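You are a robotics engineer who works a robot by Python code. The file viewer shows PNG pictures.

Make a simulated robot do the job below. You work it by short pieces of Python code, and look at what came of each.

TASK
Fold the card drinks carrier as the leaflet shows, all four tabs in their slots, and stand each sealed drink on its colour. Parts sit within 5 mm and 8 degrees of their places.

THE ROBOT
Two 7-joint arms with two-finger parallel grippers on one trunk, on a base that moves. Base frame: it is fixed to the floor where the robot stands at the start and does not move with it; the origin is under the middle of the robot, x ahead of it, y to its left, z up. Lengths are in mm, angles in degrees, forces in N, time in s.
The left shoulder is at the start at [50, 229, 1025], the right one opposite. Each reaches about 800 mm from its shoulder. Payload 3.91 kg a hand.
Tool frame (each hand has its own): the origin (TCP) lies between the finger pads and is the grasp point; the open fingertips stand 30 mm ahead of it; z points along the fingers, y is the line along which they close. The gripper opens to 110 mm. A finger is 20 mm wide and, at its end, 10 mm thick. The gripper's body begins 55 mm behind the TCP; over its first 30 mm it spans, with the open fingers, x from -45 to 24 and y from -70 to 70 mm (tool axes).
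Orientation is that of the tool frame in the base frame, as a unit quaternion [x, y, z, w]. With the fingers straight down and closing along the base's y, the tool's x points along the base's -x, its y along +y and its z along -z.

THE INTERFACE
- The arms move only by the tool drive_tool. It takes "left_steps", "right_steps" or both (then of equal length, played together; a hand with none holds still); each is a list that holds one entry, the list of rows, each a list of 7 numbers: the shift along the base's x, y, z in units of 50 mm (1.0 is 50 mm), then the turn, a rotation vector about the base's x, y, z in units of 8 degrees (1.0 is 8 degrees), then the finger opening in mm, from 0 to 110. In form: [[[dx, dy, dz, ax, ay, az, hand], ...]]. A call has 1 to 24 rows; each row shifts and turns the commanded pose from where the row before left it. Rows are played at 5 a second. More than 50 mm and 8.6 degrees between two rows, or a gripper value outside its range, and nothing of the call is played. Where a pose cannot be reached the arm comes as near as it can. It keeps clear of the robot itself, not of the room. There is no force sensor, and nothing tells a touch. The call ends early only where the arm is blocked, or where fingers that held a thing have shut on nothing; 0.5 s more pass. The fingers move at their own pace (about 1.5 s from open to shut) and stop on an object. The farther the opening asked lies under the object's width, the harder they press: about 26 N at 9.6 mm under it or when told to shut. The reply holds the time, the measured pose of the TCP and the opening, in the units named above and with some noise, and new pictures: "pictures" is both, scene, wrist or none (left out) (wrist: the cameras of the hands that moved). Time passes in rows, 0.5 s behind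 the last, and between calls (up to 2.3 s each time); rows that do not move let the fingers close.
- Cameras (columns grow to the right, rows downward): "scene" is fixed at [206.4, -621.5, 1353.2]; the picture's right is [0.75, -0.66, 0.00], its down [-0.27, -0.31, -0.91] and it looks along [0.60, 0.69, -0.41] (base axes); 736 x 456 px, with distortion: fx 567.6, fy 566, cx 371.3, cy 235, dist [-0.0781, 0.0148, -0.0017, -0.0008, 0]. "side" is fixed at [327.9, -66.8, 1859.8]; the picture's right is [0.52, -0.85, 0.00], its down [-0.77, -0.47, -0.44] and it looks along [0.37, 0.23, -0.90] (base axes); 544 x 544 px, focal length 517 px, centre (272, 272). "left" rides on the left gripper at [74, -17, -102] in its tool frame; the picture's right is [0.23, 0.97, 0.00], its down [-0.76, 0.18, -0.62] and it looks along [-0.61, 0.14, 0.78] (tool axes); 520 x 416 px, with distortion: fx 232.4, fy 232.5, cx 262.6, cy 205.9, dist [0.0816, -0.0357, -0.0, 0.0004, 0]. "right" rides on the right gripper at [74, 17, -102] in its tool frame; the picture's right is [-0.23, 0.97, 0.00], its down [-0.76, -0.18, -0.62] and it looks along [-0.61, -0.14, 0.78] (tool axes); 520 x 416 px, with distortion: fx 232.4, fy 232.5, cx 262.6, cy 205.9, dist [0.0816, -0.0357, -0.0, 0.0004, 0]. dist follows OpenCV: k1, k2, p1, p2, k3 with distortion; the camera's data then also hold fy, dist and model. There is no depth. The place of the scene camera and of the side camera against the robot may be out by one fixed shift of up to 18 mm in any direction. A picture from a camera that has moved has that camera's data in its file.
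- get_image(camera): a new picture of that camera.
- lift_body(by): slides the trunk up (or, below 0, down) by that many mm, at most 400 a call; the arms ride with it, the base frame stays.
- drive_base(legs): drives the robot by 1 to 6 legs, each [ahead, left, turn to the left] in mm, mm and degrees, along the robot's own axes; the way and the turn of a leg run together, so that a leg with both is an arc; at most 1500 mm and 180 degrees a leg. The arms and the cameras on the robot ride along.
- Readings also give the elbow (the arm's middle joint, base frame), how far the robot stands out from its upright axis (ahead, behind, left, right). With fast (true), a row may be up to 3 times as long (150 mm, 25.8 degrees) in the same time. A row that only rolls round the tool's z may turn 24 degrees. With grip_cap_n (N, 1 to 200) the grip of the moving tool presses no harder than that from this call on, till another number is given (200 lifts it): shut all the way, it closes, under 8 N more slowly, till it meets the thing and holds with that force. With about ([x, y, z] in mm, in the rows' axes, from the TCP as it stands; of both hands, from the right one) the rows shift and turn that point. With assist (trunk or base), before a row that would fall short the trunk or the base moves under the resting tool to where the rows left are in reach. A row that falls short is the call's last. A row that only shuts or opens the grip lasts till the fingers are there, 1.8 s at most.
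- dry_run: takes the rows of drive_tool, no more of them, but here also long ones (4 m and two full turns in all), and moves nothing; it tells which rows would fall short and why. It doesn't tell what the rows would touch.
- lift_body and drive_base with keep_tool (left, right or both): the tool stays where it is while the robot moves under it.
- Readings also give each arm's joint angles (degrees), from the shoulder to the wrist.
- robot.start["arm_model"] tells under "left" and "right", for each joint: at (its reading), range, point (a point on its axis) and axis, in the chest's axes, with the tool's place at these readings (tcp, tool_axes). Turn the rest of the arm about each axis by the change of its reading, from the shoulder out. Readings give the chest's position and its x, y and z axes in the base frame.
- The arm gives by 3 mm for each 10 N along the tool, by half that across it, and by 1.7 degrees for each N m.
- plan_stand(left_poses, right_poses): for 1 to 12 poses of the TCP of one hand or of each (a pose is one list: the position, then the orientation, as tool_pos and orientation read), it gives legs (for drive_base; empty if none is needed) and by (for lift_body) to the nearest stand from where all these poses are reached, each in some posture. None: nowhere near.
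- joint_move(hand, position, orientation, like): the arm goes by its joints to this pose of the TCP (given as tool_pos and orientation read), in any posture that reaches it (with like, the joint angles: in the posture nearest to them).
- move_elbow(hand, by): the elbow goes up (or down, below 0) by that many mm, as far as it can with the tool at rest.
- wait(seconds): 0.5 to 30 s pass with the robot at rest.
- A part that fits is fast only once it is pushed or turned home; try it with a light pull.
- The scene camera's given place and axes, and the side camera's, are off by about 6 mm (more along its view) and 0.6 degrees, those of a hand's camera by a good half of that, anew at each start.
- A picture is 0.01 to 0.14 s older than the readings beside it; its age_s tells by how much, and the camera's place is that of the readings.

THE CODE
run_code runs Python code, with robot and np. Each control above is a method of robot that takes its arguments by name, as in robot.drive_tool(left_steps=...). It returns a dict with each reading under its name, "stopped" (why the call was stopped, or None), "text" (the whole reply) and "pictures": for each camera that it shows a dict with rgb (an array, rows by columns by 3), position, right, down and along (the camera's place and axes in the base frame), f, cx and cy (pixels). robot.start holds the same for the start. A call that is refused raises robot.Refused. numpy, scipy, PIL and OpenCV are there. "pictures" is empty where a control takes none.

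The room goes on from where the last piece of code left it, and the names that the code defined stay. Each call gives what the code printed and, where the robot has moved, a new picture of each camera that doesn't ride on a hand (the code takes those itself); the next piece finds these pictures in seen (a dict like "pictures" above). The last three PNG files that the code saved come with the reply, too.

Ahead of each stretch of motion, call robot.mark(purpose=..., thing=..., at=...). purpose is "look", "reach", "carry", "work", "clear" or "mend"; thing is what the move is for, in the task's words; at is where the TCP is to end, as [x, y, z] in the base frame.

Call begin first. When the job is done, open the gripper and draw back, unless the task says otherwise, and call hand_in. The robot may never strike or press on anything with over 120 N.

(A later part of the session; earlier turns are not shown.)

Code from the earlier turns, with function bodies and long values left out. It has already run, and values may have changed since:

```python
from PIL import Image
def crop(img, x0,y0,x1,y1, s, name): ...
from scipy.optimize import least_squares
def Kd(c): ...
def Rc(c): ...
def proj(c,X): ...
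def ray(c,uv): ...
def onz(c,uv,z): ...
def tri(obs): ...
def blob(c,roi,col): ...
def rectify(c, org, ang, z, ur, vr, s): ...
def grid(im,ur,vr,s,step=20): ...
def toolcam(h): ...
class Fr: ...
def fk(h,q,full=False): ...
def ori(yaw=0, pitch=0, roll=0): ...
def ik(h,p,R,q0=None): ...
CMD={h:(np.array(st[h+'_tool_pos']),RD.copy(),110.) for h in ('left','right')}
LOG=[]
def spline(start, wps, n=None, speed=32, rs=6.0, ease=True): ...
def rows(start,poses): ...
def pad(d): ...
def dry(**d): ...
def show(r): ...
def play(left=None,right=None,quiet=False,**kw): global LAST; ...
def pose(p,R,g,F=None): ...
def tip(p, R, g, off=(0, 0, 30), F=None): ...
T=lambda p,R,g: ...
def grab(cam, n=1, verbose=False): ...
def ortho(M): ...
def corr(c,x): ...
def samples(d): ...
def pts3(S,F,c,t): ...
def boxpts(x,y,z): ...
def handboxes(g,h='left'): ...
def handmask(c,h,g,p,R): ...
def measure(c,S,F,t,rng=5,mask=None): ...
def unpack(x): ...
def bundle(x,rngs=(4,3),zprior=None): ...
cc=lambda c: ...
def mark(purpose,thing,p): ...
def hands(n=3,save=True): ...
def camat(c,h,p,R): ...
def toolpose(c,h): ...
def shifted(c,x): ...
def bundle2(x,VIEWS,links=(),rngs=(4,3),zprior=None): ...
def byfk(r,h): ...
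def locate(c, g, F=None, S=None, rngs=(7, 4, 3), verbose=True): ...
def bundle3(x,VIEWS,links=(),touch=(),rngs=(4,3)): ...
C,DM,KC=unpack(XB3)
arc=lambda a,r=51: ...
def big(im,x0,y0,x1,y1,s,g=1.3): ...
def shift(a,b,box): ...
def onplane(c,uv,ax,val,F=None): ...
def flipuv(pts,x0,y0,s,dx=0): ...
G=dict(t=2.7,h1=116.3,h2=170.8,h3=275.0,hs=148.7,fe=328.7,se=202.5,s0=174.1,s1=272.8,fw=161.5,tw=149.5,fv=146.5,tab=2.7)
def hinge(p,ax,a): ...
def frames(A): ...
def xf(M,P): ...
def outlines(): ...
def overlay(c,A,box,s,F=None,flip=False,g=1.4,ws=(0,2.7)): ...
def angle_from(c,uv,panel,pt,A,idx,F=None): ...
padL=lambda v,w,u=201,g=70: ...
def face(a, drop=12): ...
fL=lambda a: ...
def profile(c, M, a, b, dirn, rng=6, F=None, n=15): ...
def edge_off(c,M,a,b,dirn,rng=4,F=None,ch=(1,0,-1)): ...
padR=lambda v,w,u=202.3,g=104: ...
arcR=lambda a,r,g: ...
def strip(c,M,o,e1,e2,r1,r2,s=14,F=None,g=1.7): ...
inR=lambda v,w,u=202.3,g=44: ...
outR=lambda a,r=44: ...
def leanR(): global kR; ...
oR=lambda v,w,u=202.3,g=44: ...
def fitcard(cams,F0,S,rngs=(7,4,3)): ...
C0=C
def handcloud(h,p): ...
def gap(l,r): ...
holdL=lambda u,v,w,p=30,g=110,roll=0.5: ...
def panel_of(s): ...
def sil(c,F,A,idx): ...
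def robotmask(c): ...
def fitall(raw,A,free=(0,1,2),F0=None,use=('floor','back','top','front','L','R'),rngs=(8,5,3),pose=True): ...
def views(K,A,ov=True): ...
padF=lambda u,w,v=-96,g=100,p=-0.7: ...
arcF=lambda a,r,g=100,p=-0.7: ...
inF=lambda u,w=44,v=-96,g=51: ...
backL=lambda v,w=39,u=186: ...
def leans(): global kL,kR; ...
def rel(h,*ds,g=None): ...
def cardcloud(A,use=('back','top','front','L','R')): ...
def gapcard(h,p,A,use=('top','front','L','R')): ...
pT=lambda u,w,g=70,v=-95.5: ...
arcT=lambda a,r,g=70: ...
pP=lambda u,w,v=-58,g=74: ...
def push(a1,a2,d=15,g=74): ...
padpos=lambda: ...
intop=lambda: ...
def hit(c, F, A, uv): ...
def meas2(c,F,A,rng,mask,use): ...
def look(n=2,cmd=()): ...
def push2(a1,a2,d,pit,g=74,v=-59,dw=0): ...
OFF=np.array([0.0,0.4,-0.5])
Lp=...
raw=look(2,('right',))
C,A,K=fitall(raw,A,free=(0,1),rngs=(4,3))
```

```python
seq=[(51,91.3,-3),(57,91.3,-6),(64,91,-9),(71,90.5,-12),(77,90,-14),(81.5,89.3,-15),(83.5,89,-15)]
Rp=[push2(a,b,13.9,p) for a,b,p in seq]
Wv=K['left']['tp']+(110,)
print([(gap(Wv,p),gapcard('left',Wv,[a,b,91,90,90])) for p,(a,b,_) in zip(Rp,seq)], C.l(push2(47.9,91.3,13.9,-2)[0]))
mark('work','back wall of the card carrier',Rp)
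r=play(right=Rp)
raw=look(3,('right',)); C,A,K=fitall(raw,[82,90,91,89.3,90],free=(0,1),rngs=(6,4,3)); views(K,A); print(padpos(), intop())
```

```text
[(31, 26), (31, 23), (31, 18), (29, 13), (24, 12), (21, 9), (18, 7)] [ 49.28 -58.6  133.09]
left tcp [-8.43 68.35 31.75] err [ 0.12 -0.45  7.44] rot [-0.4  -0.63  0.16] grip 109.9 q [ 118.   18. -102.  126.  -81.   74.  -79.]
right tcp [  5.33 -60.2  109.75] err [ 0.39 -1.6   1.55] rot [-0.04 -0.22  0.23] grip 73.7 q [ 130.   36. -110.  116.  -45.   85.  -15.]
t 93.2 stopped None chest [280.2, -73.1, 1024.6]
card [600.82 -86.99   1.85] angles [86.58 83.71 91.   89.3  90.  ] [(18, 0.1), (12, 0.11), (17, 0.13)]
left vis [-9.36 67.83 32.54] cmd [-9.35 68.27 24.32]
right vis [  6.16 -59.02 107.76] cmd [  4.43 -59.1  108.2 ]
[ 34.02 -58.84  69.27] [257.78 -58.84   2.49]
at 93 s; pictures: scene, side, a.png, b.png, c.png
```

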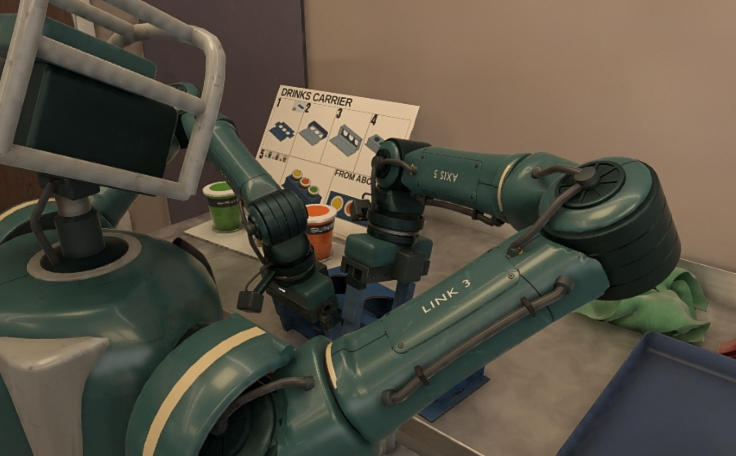

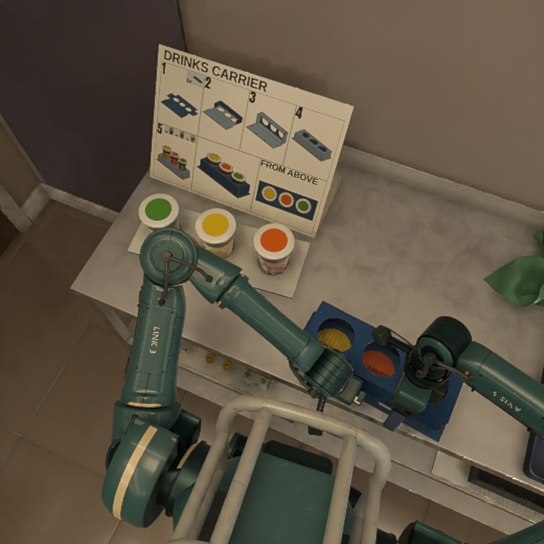

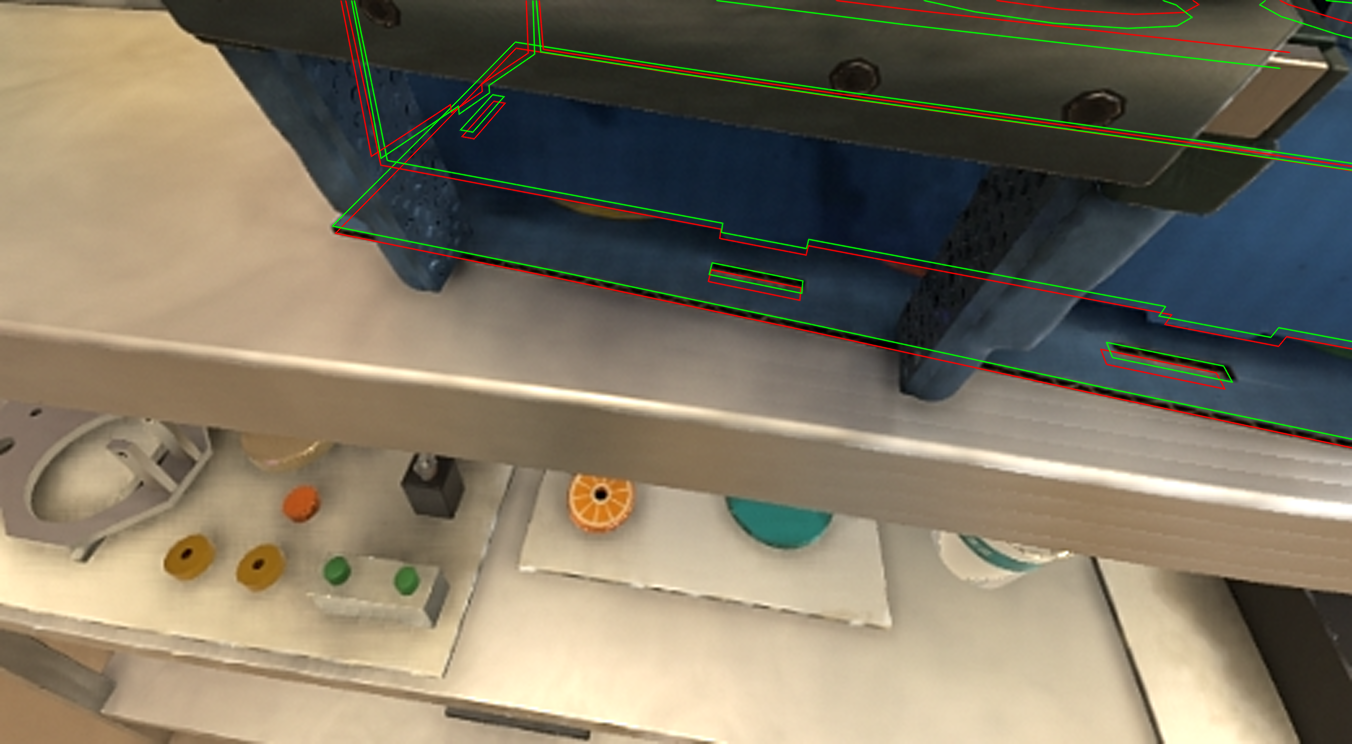

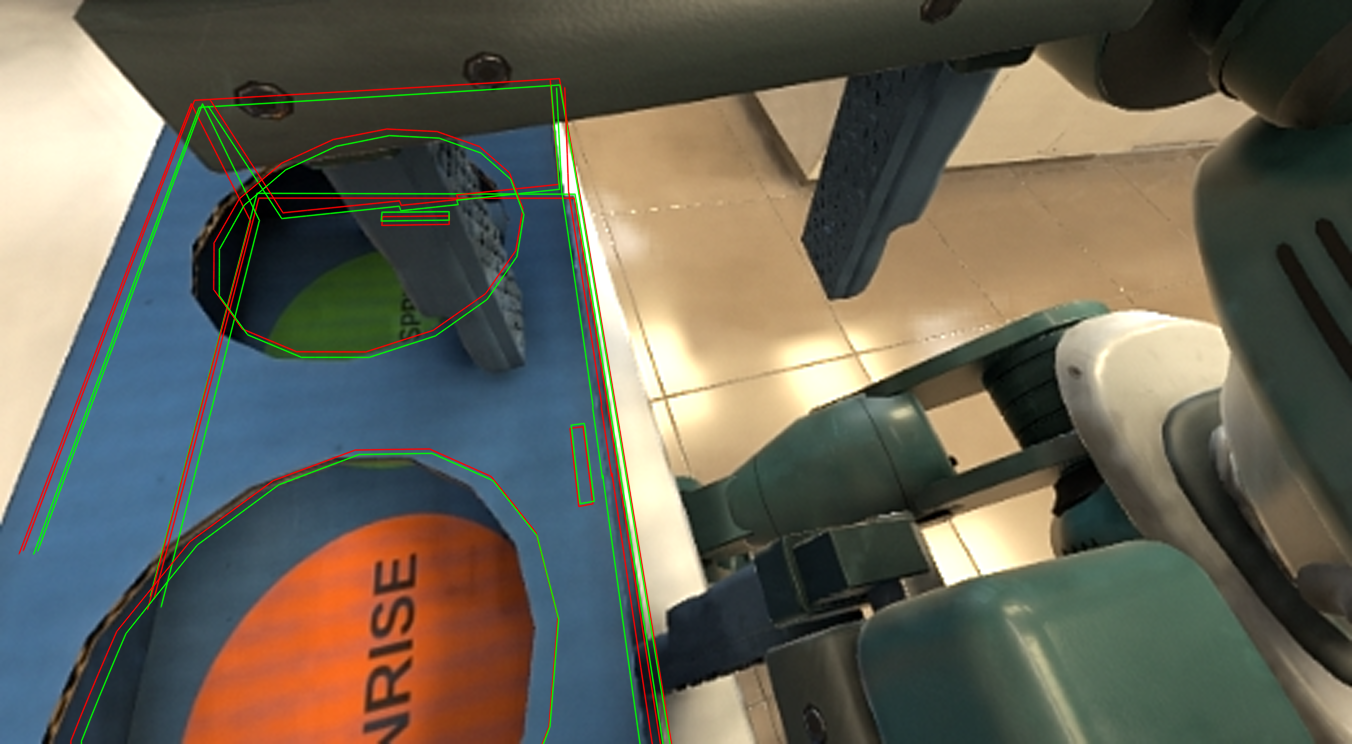

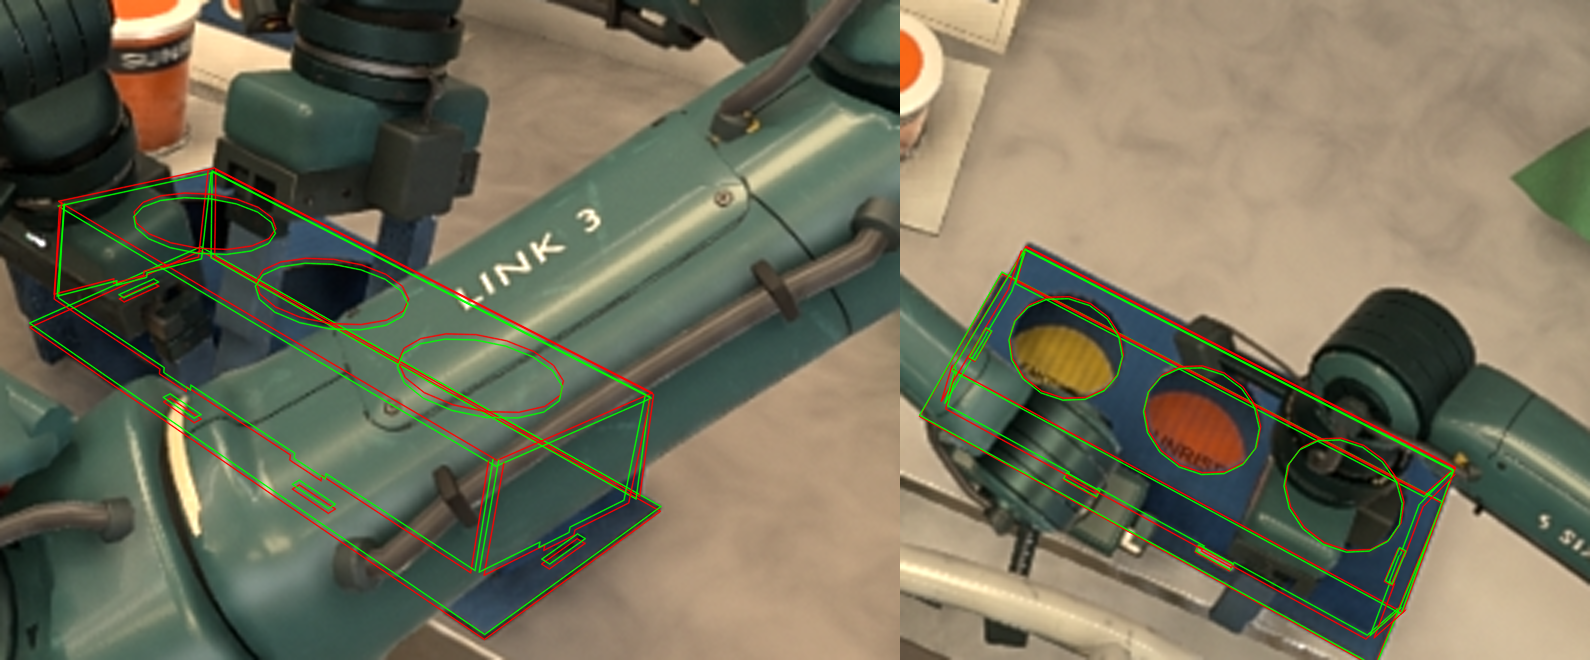

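```python
C=Fr([600.19,-87.52,C.o[2]],1.98)
kLfix=corr(camat(raw['left'],'left',Wv[0],Wv[1]),KC['left'])
def leftpic(n=8):
    k=dict(kLfix); k['rgb']=grab('left',n)['rgb']; return k
def gam(c,p=0.55,g=1.5):
    c=dict(c); c['rgb']=255*np.clip(c['rgb']*g/255,0,1)**p; return c
def tabviews(k,A,name='a.png'):
    k=gam(k); B=[(255,200,335,255),(415,240,505,295)]
    Image.fromarray(np.vstack([np.hstack([big(k['rgb'][::-1,::-1],*b,9,1.3) for b in B]),np.hstack([overlay(k,A,b,9,flip=True,g=1.3) for b in B])])).save(name)
k=leftpic(); tabviews(k,[81,91,91,89.3,90])
kr=corr(raw['right'],KC['right']); print(C.l(kr['tp'][0]+kr['tp'][1]@[0,37,30]))
Image.fromarray(overlay(kr,[81,91,91,89.3,90],(0,160,300,416),4,flip=True)).save('b.png')
```

```text
[ 33.04 -58.13  70.21]
at 93 s; pictures: a.png, b.png
```

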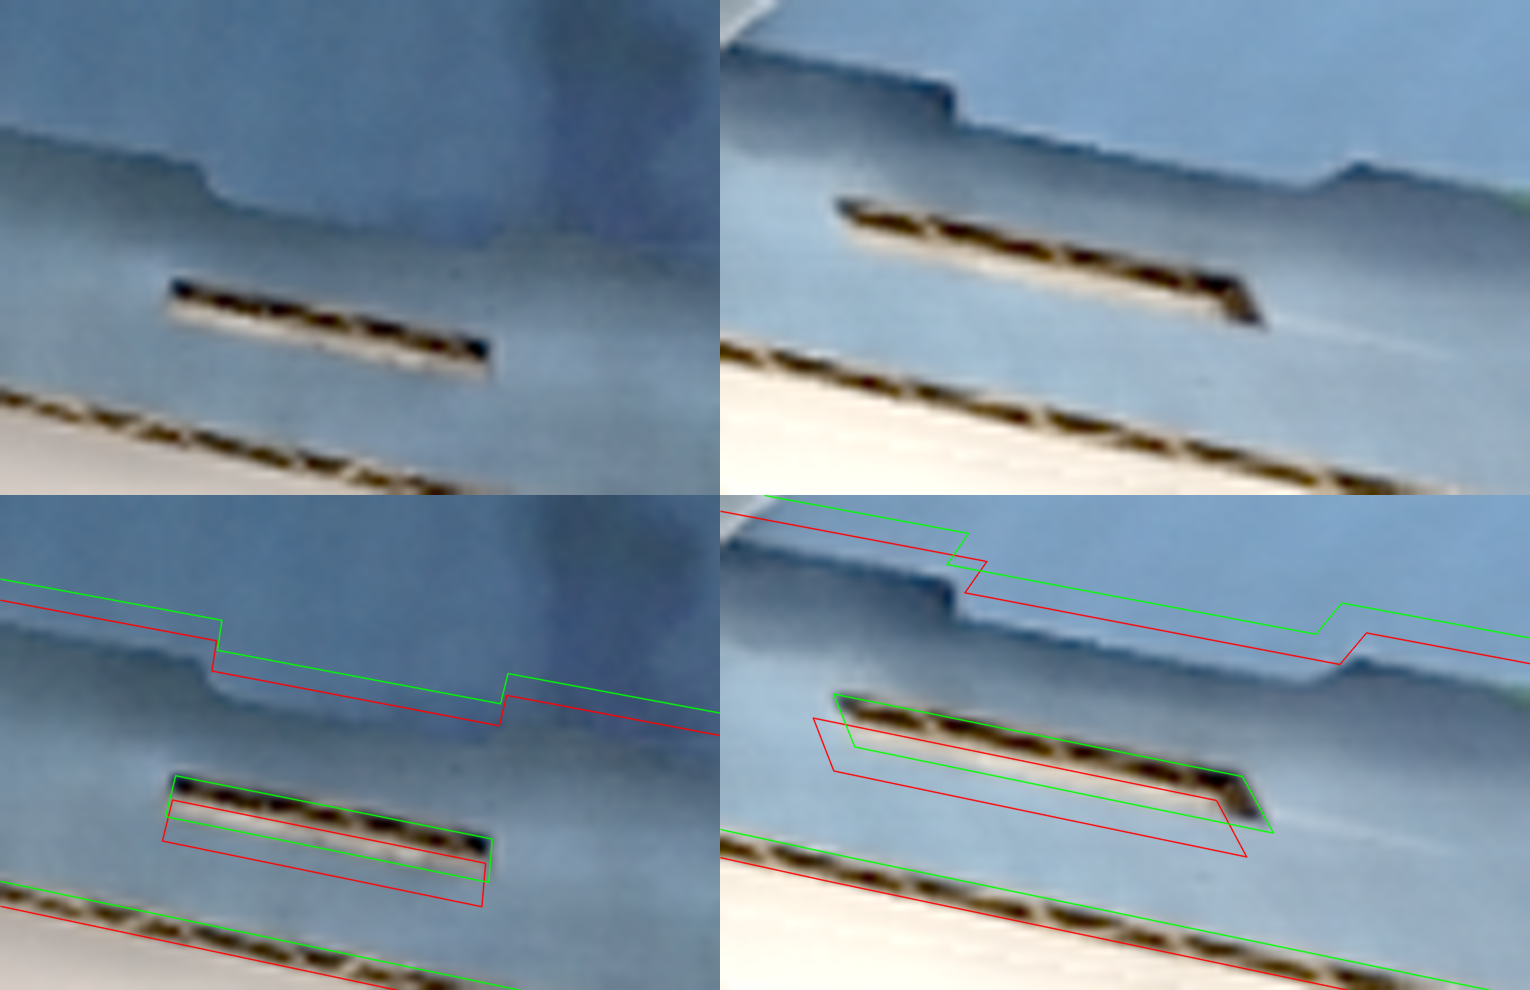

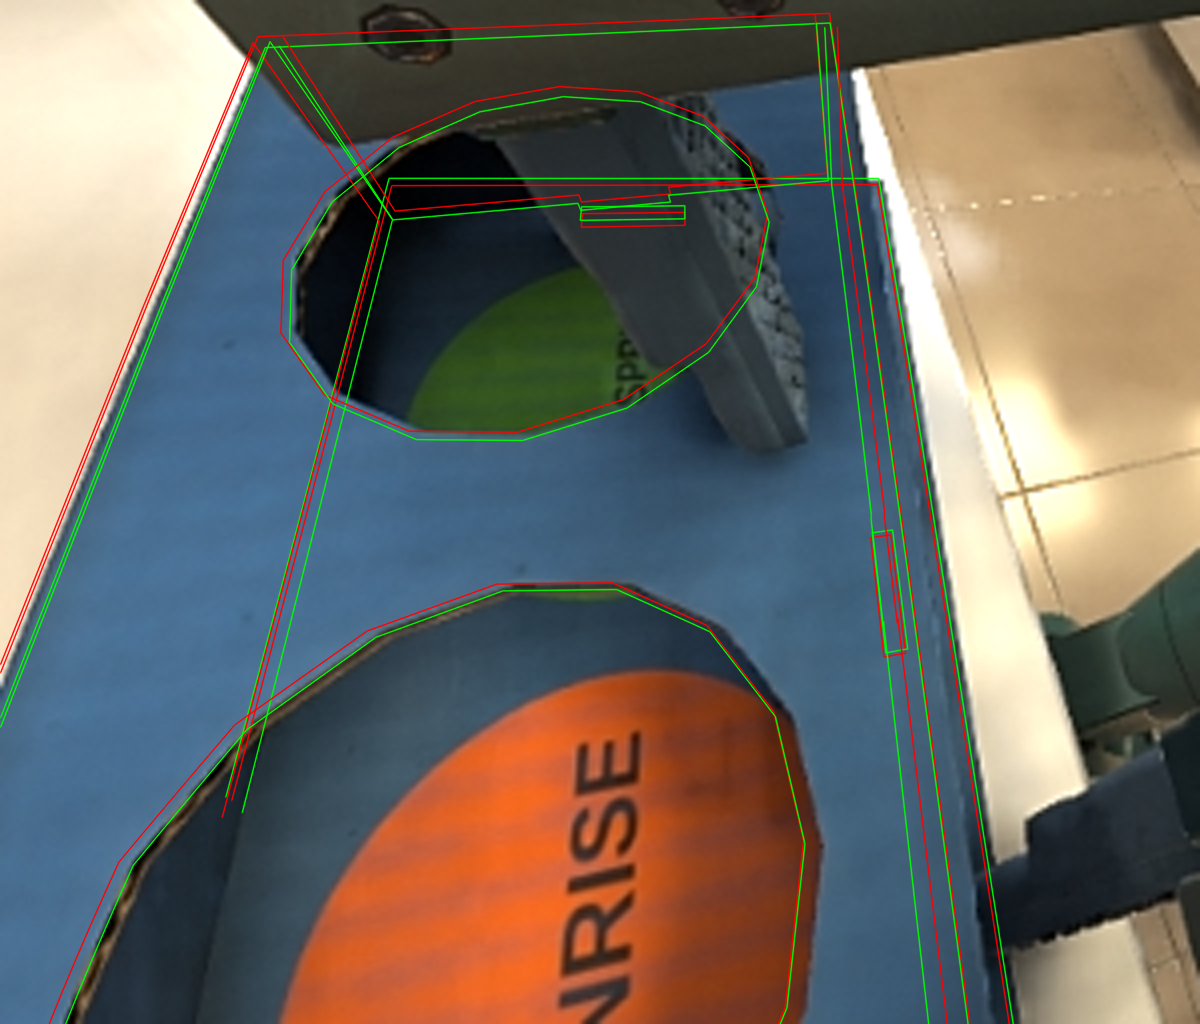

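```python
def tabpos(k,ptsR,org=(415,240)):
    uv=flipuv(ptsR,*org,9,720)
    f=lambda x:(proj(k,C.w([[x[0],-47.3+x[2],x[1]],[x[0],-47.3-x[2],x[1]]]))-uv).ravel()
    s=least_squares(f,[12,12,10.5]); print('outer edge u,w,halfwidth',s.x,s.fun,'radius from the rear crease',np.hypot(116.5-s.x[0],s.x[1]-1.35)); return s.x
tabpos(k,[(951,88),(1361,163)]); tabpos(k,[(958,123),(1315,191)]); print('slot far edge'); tabpos(k,[(834,199),(1241,279)]);
# top's edges in the right camera and the side camera
def lineres(c,M,a,b,uv):
    P=proj(c,C.w(xf(M,np.linspace(a,b,400)))); out=[]
    for q in uv:
        i=min(np.argmin(np.linalg.norm(P-q,axis=1)),398); t=P[i+1]-P[i]; t/=np.linalg.norm(t); out.append(t[0]*(q-P[i])[1]-t[1]*(q-P[i])[0])
    return np.array(out)
for A_ in ([82,91.3],[83,90],[84,88.7]):
    M=frames(A_+[91,90,90]); print(A_,xf(M['front'],[328.7,0,-0.15]),lineres(k,M['front'],[328.7,-80,-0.15],[328.7,0,-0.15],flipuv([(951,88),(1361,163)],415,240,9,720)), lineres(kr,M['top'],[171,-149,-0.15],[171,20,-0.15],flipuv([(248,70),(120,382),(0,688)],0,160,4)))
D=cc(grab('side',8))
Image.fromarray(np.hstack([overlay(D,A_+[91,90,90],(295,292,375,372),7) for A_ in ([82,91.3],[84,88.7])])).save('a.png')
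```

```text
outer edge u,w,halfwidth [13.39 15.25 11.24] [-0.03  0.17  0.03 -0.16] radius from the rear crease 104.04723874580783
outer edge u,w,halfwidth [12.76 12.86  9.88] [-0.01  0.05  0.01 -0.05] radius from the rear crease 104.37307434844654
slot far edge
outer edge u,w,halfwidth [13.9   2.71 11.94] [-0.02  0.12  0.02 -0.11] radius from the rear crease 102.60789454410556
[82, 91.3] [[13.25  0.   15.06]] [0.23 0.58] [0.47 0.5  0.29]
[83, 90] [[12.1   0.   15.76]] [0.69 1.06] [1.89 2.3  2.4 ]
[84, 88.7] [[10.95  0.   16.45]] [1.18 1.56] [3.33 4.13 4.54]
at 93 s; pictures: a.png
```

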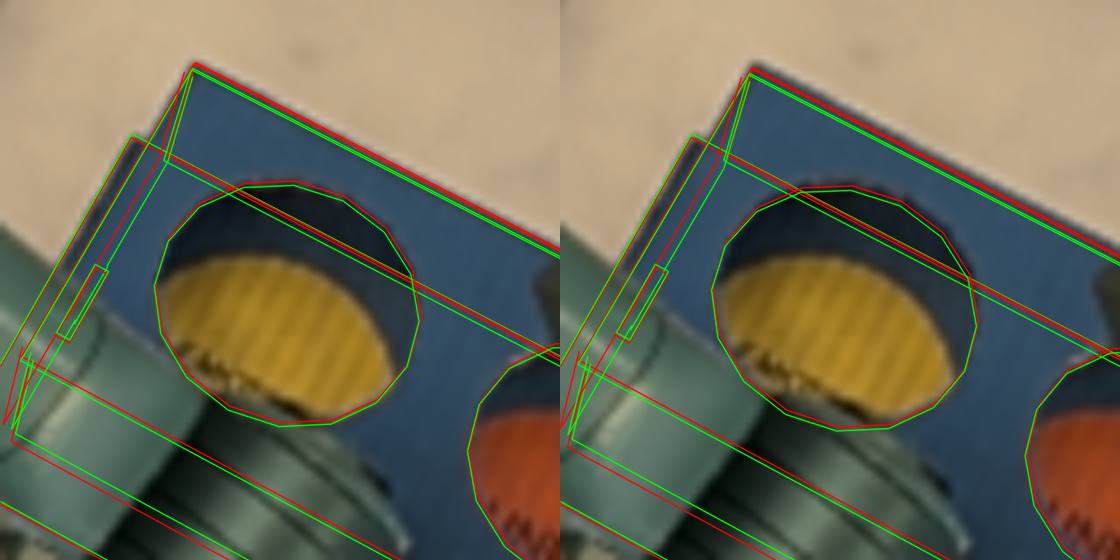

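```python
Rp=rel('right',[-0.3,0,2.5],[-0.5,0,6.0])
mark('work','top panel of the card carrier',Rp)
r=play(right=Rp)
k=leftpic(); tabviews(k,[82,88,91,89.3,90])
raw=look(3,('right',)); kr=corr(raw['right'],KC['right']); print(C.l(kr['tp'][0]+kr['tp'][1]@[0,37,30]))
Image.fromarray(overlay(kr,[82,88,91,89.3,90],(0,160,300,416),4,flip=True)).save('b.png')
```

```text
left tcp [-8.53 68.36 31.75] err [ 0.02 -0.44  7.44] rot [-0.4  -0.64  0.16] grip 109.9 q [ 118.   18. -102.  126.  -81.   74.  -79.]
right tcp [  6.33 -60.33 114.05] err [ 1.89 -1.74 -0.15] rot [-0.15  0.04 -0.  ] grip 73.7 q [ 130.   36. -110.  116.  -44.   86.  -15.]
t 93.9 stopped None chest [280.2, -73.2, 1024.6]
[ 32.96 -58.34  75.64]
at 94 s; pictures: scene, side, a.png, b.png
```

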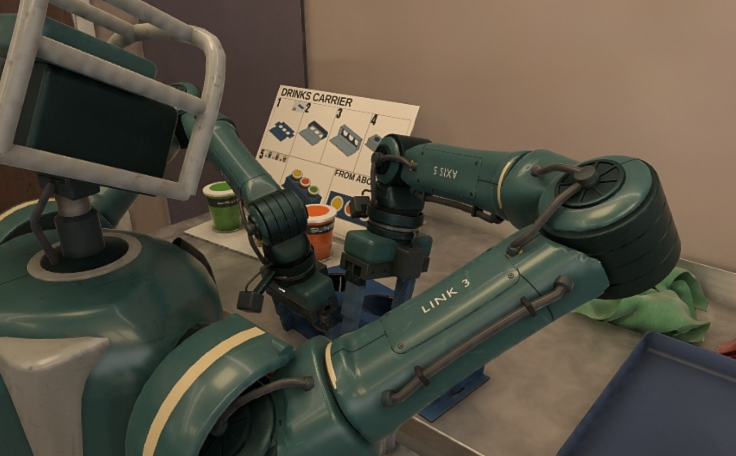

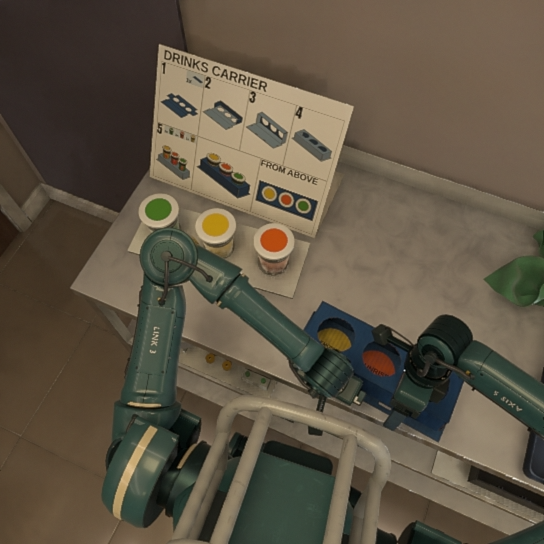

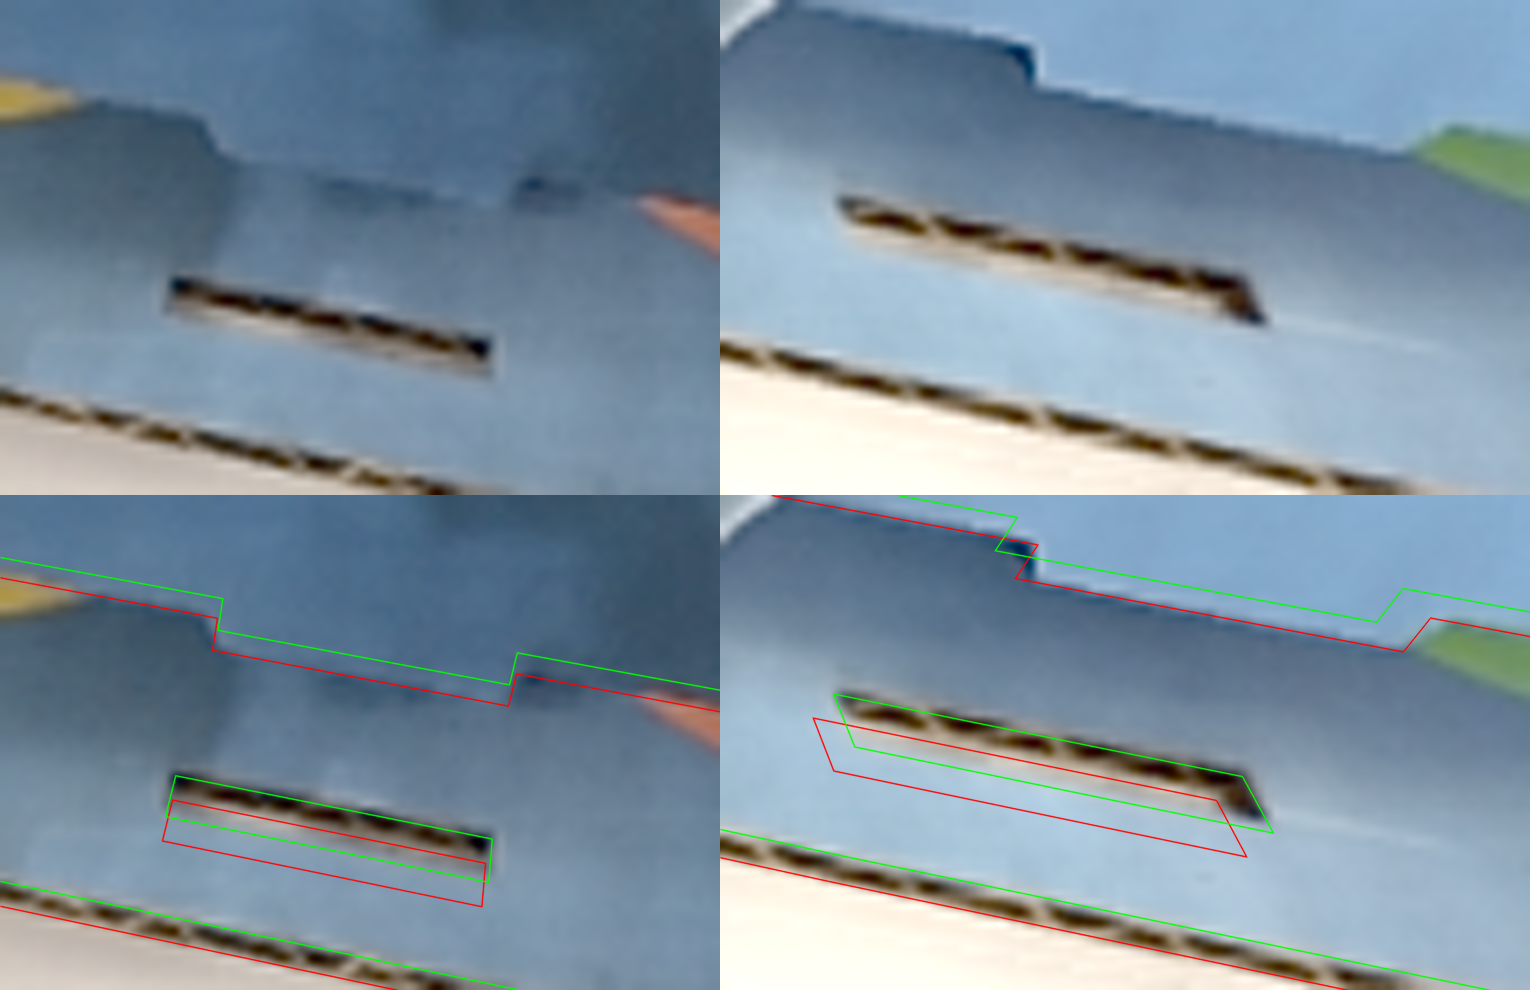

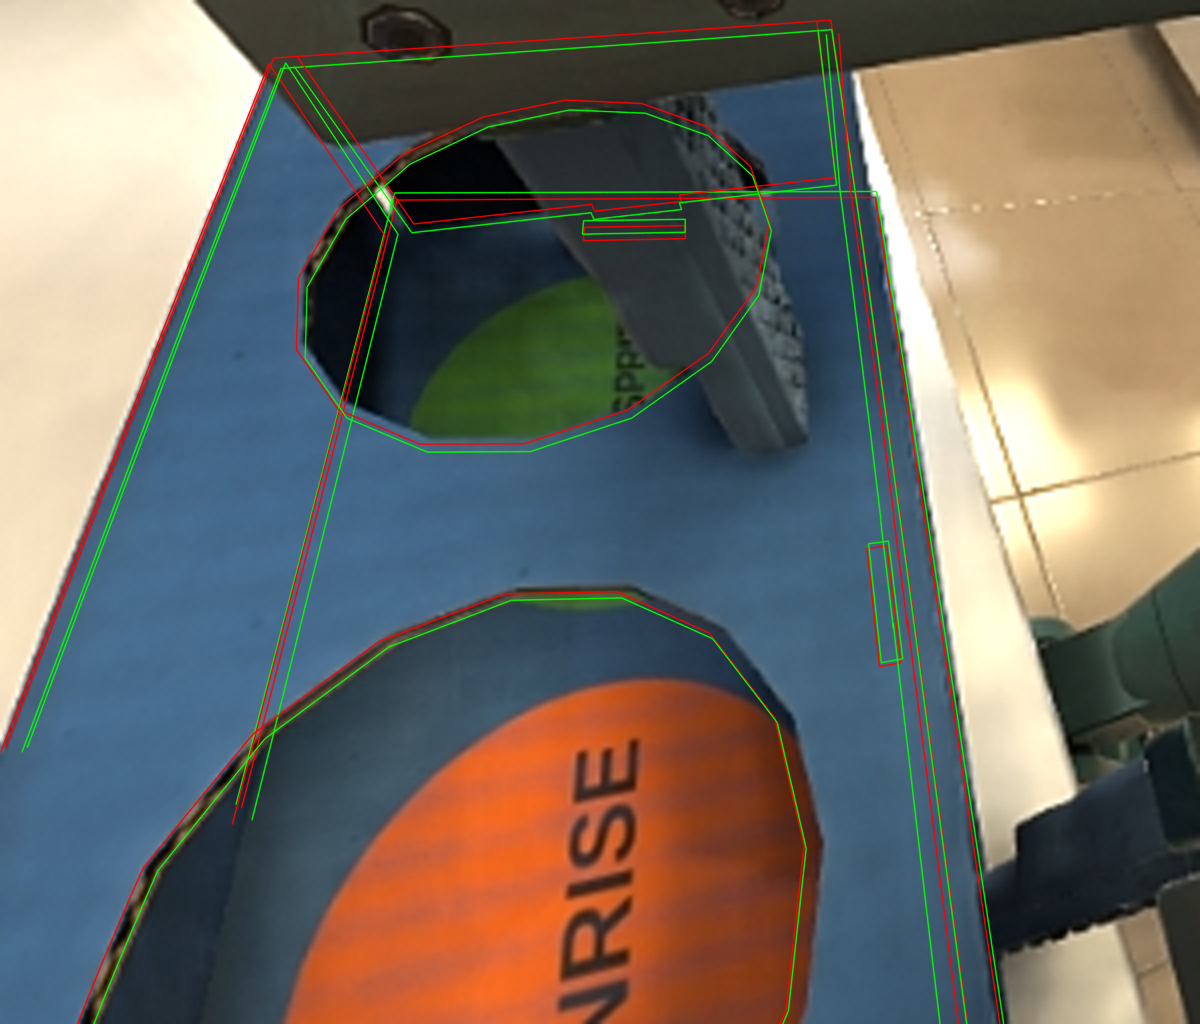

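```python
import inspect
A=np.array([82,88,91,89.3,90.])
k=leftpic(); tabviews(k,A,'a.png')
Image.fromarray(big(gam(k)['rgb'][::-1,::-1],0,0,520,416,2,1.0)).save('b.png')
s=grab('scene',4); r_=grab('right',4); sd=grab('side',4)
print(OFF, G)
Image.fromarray(big(s['rgb'],0,0,736,456,2,1.0)).save('c.png')
```

```text
[ 0.   0.4 -0.5] {'t': 2.7, 'h1': 116.5, 'h2': 171.0, 'h3': 275.8, 'hs': 149.5, 'fe': 328.7, 'se': 202.5, 's0': 174.1, 's1': 272.8, 'fw': 161.5, 'tw': 149.5, 'fv': 146.5, 'tab': 2.7}
at 94 s; pictures: a.png, b.png, c.png
```

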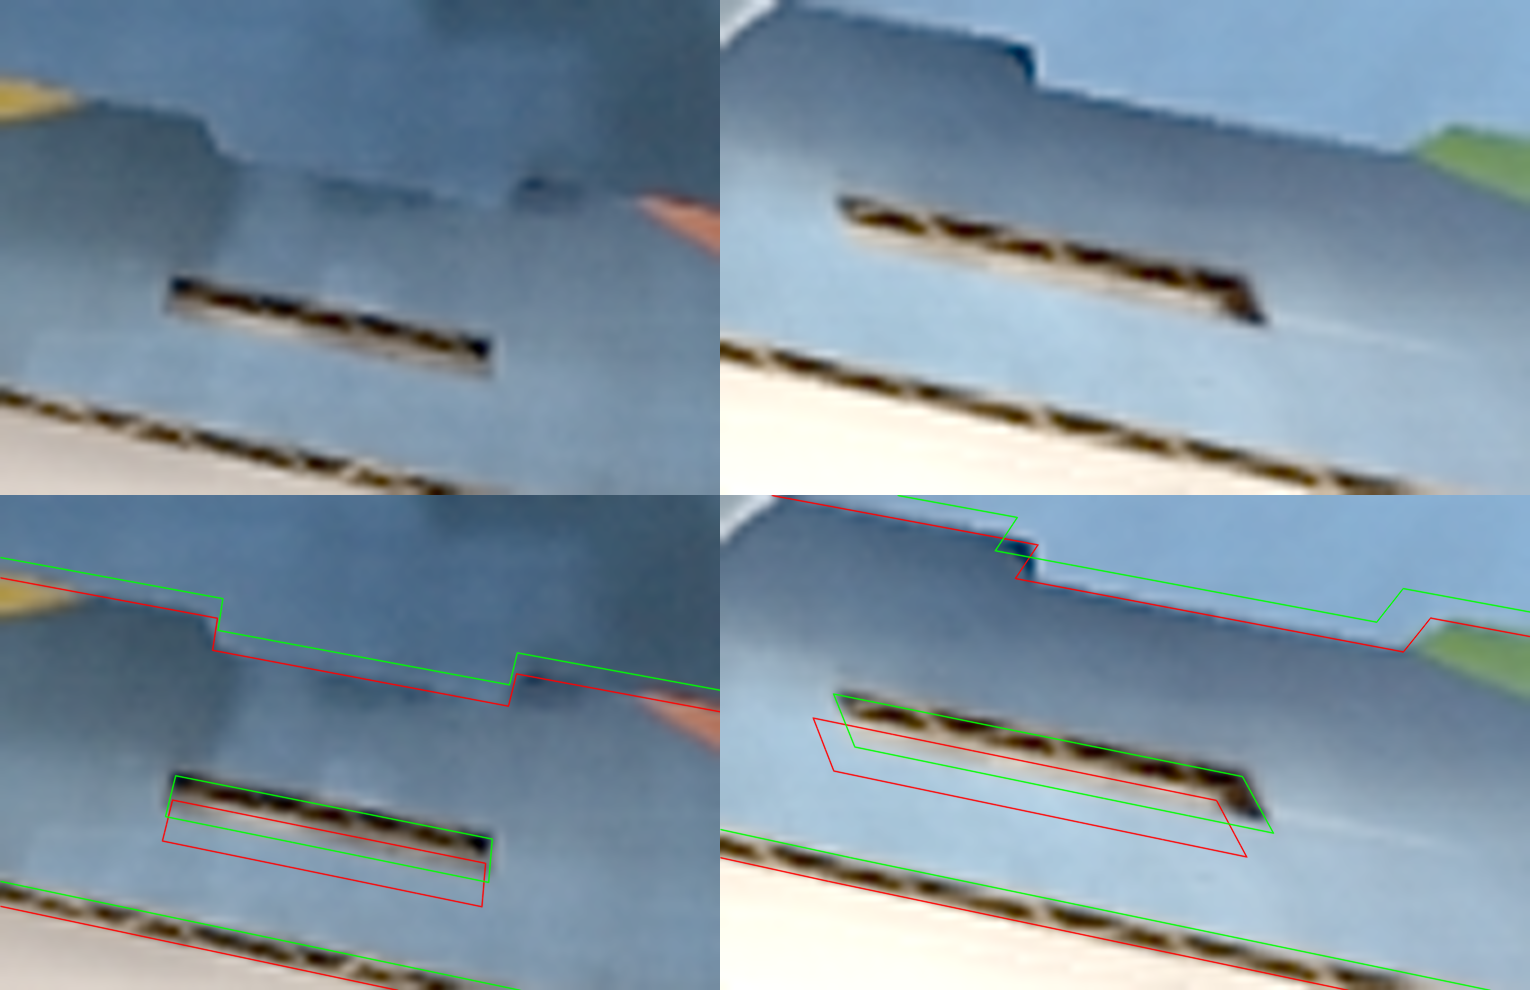

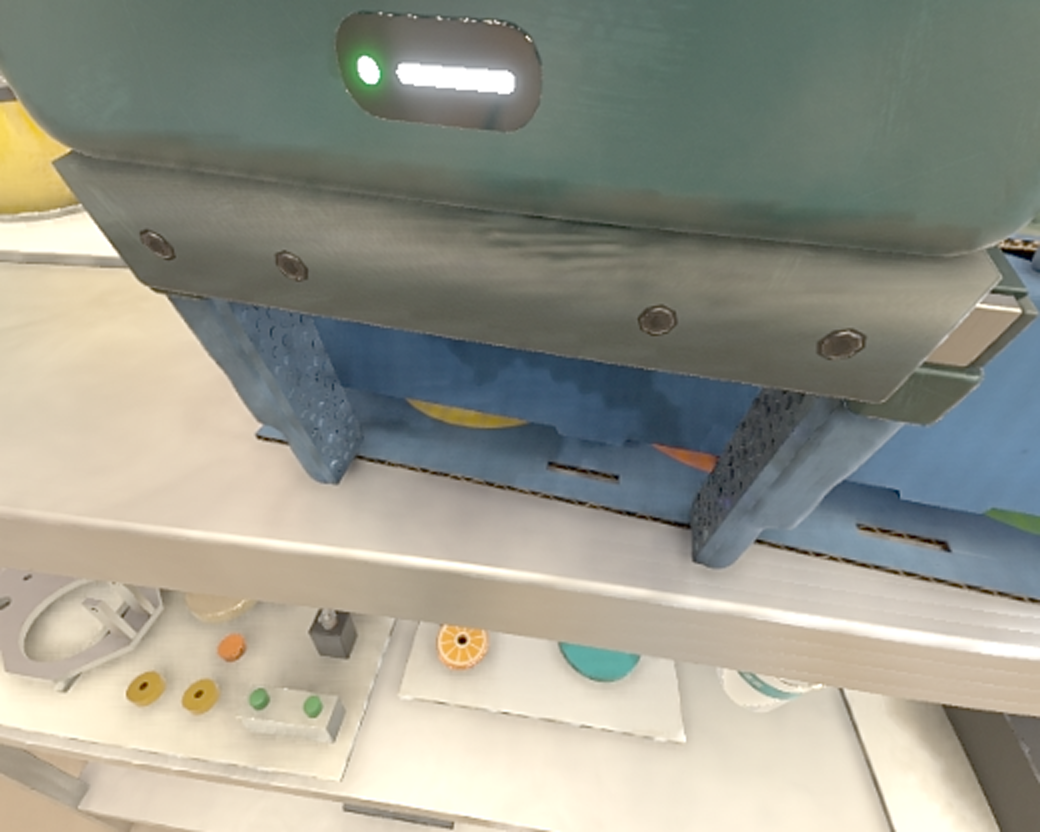

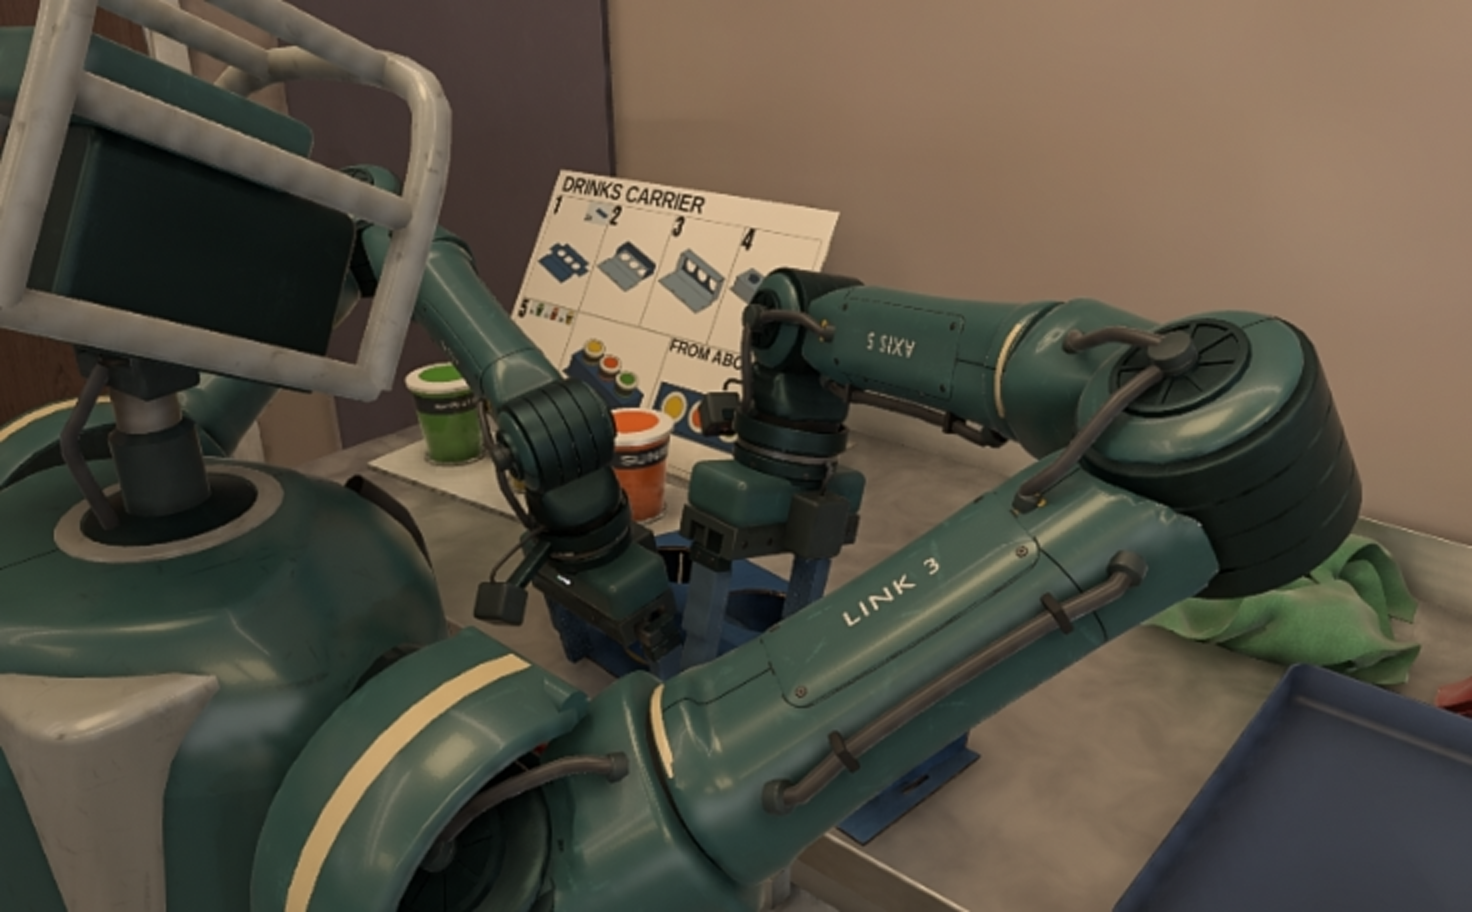

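```python
print('now',C.l(CMD['right'][0]))
print(tabpos(k,[(1036-720,45),(1440-720,125)]))
for a1,a2 in [(82,88),(82,88.5),(84,88.5),(86,88.5),(88,88.5),(89,88.5),(90,88.5),(91,89),(90,90),(82,91.3),(88.7,91.3)]:
    M=frames([a1,a2,91,90,90]); 
    t=xf(M['front'],[[328.7+2.7,47,0],[328.7+2.7,47,2.7]]); s_=xf(M['L'],[[223.45-9.9,205.2,0],[223.45+9.9,205.2,0]])
    print(a1,a2,C.l(push2(a1,a2,12.7,-15)[0]),'tab end outer/inner',t[0,[0,2]],t[1,[0,2]],'side tab',s_[0,[0,2]],s_[1,[0,2]])
Image.fromarray(big(r_['rgb'][::-1,::-1],0,0,520,416,2,1.3)).save('b.png')
Image.fromarray(big(sd['rgb'],200,120,544,460,3,1.3)).save('c.png')
```

```text
now [  4.44 -58.6  114.2 ]
outer edge u,w,halfwidth [ 73.44 -51.03  19.28] [-0.    0.01  0.   -0.01] radius from the rear crease 67.80943411012755
[ 73.44 -51.03  19.28]
82 88 [  5.82 -58.6  111.7 ] tab end outer/inner [10.85 18.81] [13.51 18.39] side tab [72.51  7.85] [53.01 11.29]
82 88.5 [  5.68 -58.6  111.  ] tab end outer/inner [11.17 17.83] [13.84 17.43] side tab [72.93  7.41] [53.4  10.67]
84 88.5 [  3.28 -58.6  108.41] tab end outer/inner [10.66 14.14] [13.34 13.84] side tab [72.74  5.88] [53.11  8.47]
86 88.5 [  0.95 -58.6  105.73] tab end outer/inner [10.28 10.44] [12.97 10.23] side tab [72.61  4.35] [52.9   6.25]
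88 88.5 [ -1.29 -58.6  102.98] tab end outer/inner [10.02  6.73] [12.72  6.61] side tab [72.53  2.82] [52.77  4.03]
89 88.5 [ -2.38 -58.6  101.57] tab end outer/inner [9.95 4.87] [12.65  4.8 ] side tab [72.51  2.05] [52.73  2.91]
90 88.5 [ -3.44 -58.6  100.15] tab end outer/inner [9.9  3.01] [12.6   2.98] side tab [72.51  1.28] [52.71  1.8 ]
91 89 [ -4.53 -58.6   97.98] tab end outer/inner [10.37  0.23] [13.07  0.27] side tab [73.    0.14] [53.2   0.14]
90 90 [ -3.57 -58.6   97.99] tab end outer/inner [11.32  0.23] [14.02  0.28] side tab [73.95  0.15] [54.15  0.15]
82 91.3 [  4.98 -58.6  107.04] tab end outer/inner [13.14 12.36] [15.82 12.09] side tab [75.33  4.96] [55.66  7.27]
88.7 91.3 [ -2.34 -58.6   97.98] tab end outer/inner [12.56  0.22] [15.26  0.27] side tab [75.19  0.14] [55.39  0.14]
at 94 s; pictures: b.png, c.png
```

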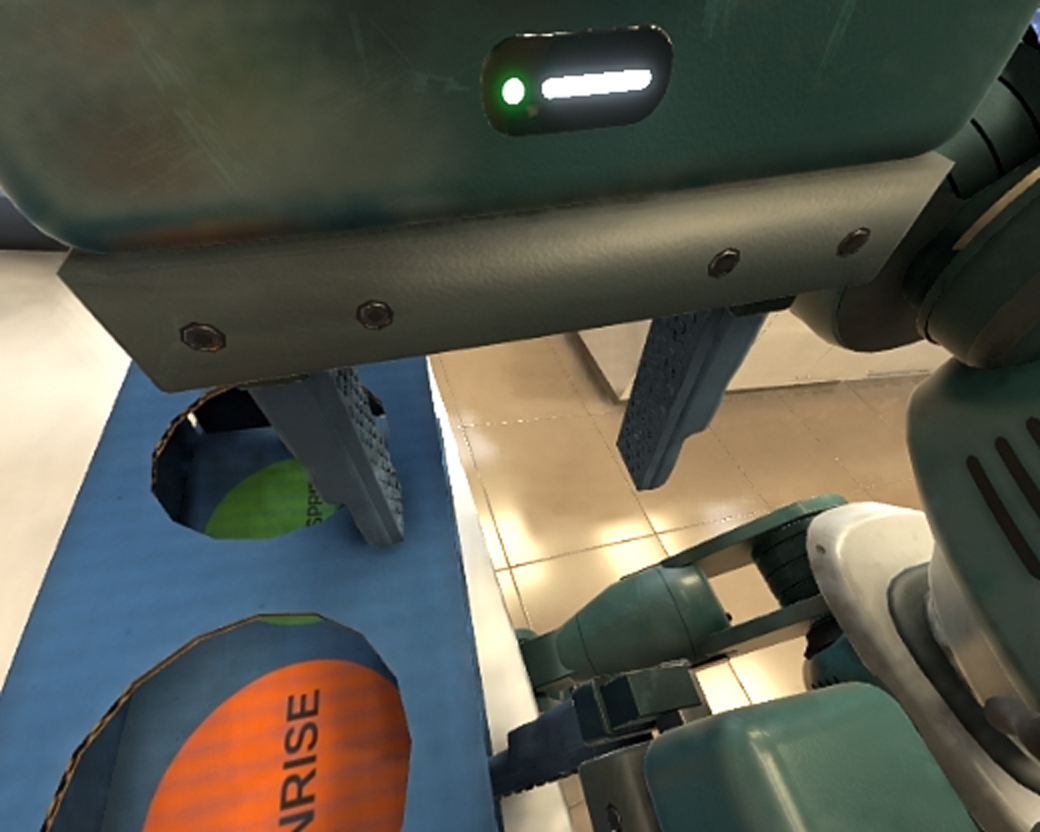

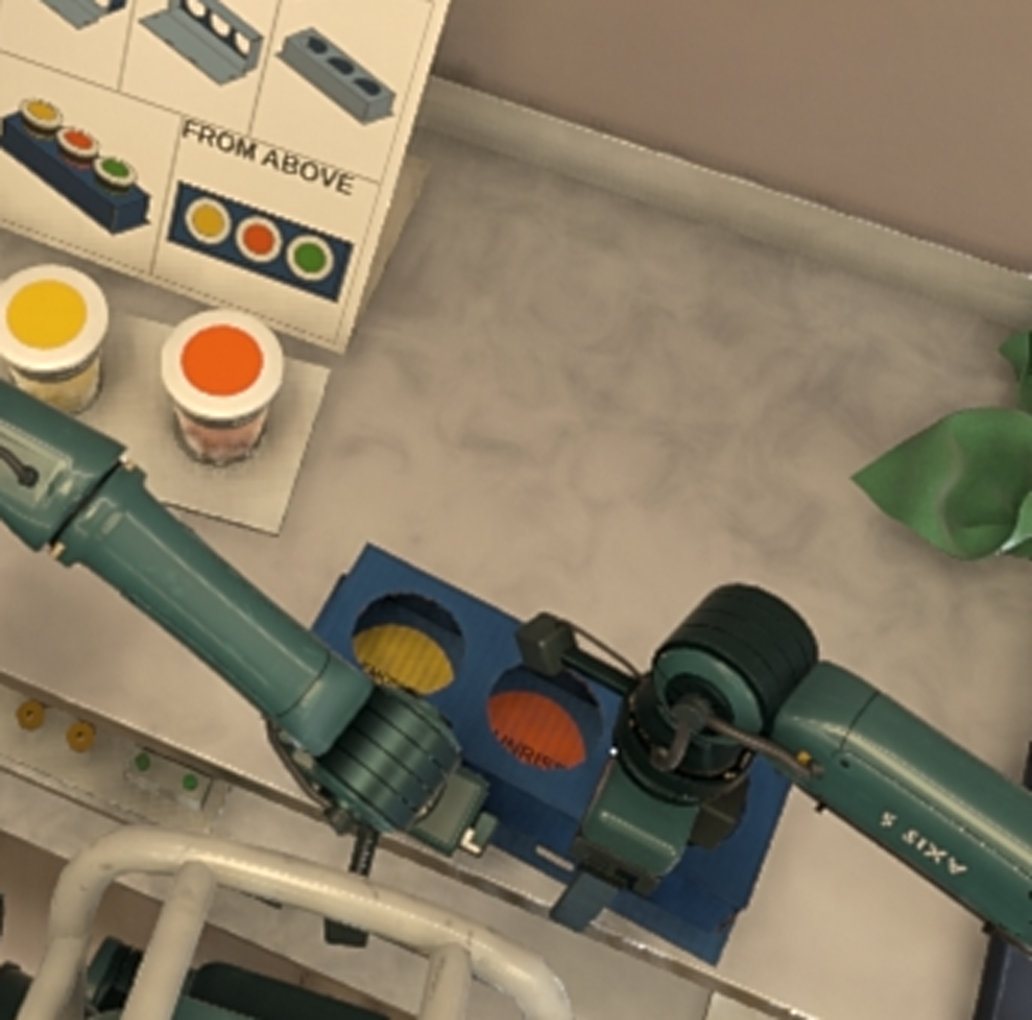

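```python
print(tabpos(k,[(1036,45),(1446,125)]))
M=frames([82,88,91,90,90]); print(xf(M['front'],[[328.7,47,0]]))
for a1,a2 in [(82,87),(82.5,87),(83,86),(82.5,86)]:
    M=frames([a1,a2,91,90,90]); print(a1,a2,xf(M['front'],[[328.7,47,0]]),C.l(push2(a1,a2,12.7,-15)[0]))
for cmd,r in LOG[-6:]:
    print(C.l(cmd['right'][0]), C.l(np.array(r['right_tool_pos'])))
```

```text
outer edge u,w,halfwidth [11.01 21.92 10.73] [ 0.04 -0.2  -0.04  0.2 ] radius from the rear crease 107.47287428844574
[11.01 21.92 10.73]
[[11.27 47.   21.48]]
82 87 [[10.69 47.   23.45]] [  6.12 -58.6  113.1 ]
82.5 87 [[10.51 47.   22.53]] [  5.5  -58.6  112.47]
83 86 [[ 9.75 47.   23.58]] [  5.18 -58.6  113.23]
82.5 86 [[ 9.95 47.   24.51]] [  5.81 -58.6  113.87]
[103.18 -57.96 139.56] [103.87 -60.81 139.75]
[ 48.84 -58.85 132.56] [ 47.36 -60.05 133.75]
[ 48.84 -58.85 132.56] [ 48.45 -60.39 133.35]
[ 48.84 -58.85 132.56] [ 48.15 -60.38 133.25]
[  4.94 -58.6  108.2 ] [  5.33 -60.2  109.75]
[  4.44 -58.6  114.2 ] [  6.33 -60.33 114.05]
at 94 s; pictures: none, as the robot has not moved
```

```python
p0=push2(82,87.8,12.7,-15)[0]; base=CMD['right']
def arcpose(a1,a2): return (base[0]+push2(a1,a2,12.7,-15)[0]-p0,base[1],base[2])
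Rr=spline(CMD['right'],[arcpose(85,88.3),arcpose(88,88.7)],n=5)
print([gap(CMD['left'],p) for p in Rr], C.l(Rr[-1][0]))
mark('work','card drinks carrier: roll the box shut',Rr)
r=play(right=Rr)
A=np.array([88,88.7,91,89.3,90.])
k=leftpic(); tabviews(k,A,'a.png')
```

```text
[17, 15, 13, 12, 10] [ -2.75 -58.6  104.91]
left tcp [-8.53 68.36 31.75] err [ 0.02 -0.44  7.44] rot [-0.27 -0.64  0.06] grip 109.9 q [ 118.   18. -102.  126.  -81.   74.  -79.]
right tcp [ -2.04 -59.24 105.45] err [ 0.71 -0.65  0.54] rot [-0.07 -0.05 -0.01] grip 73.7 q [ 130.   36. -111.  118.  -44.   84.  -14.]
t 95.2 stopped None chest [280.2, -73.2, 1024.6]
at 95 s; pictures: scene, side, a.png
```

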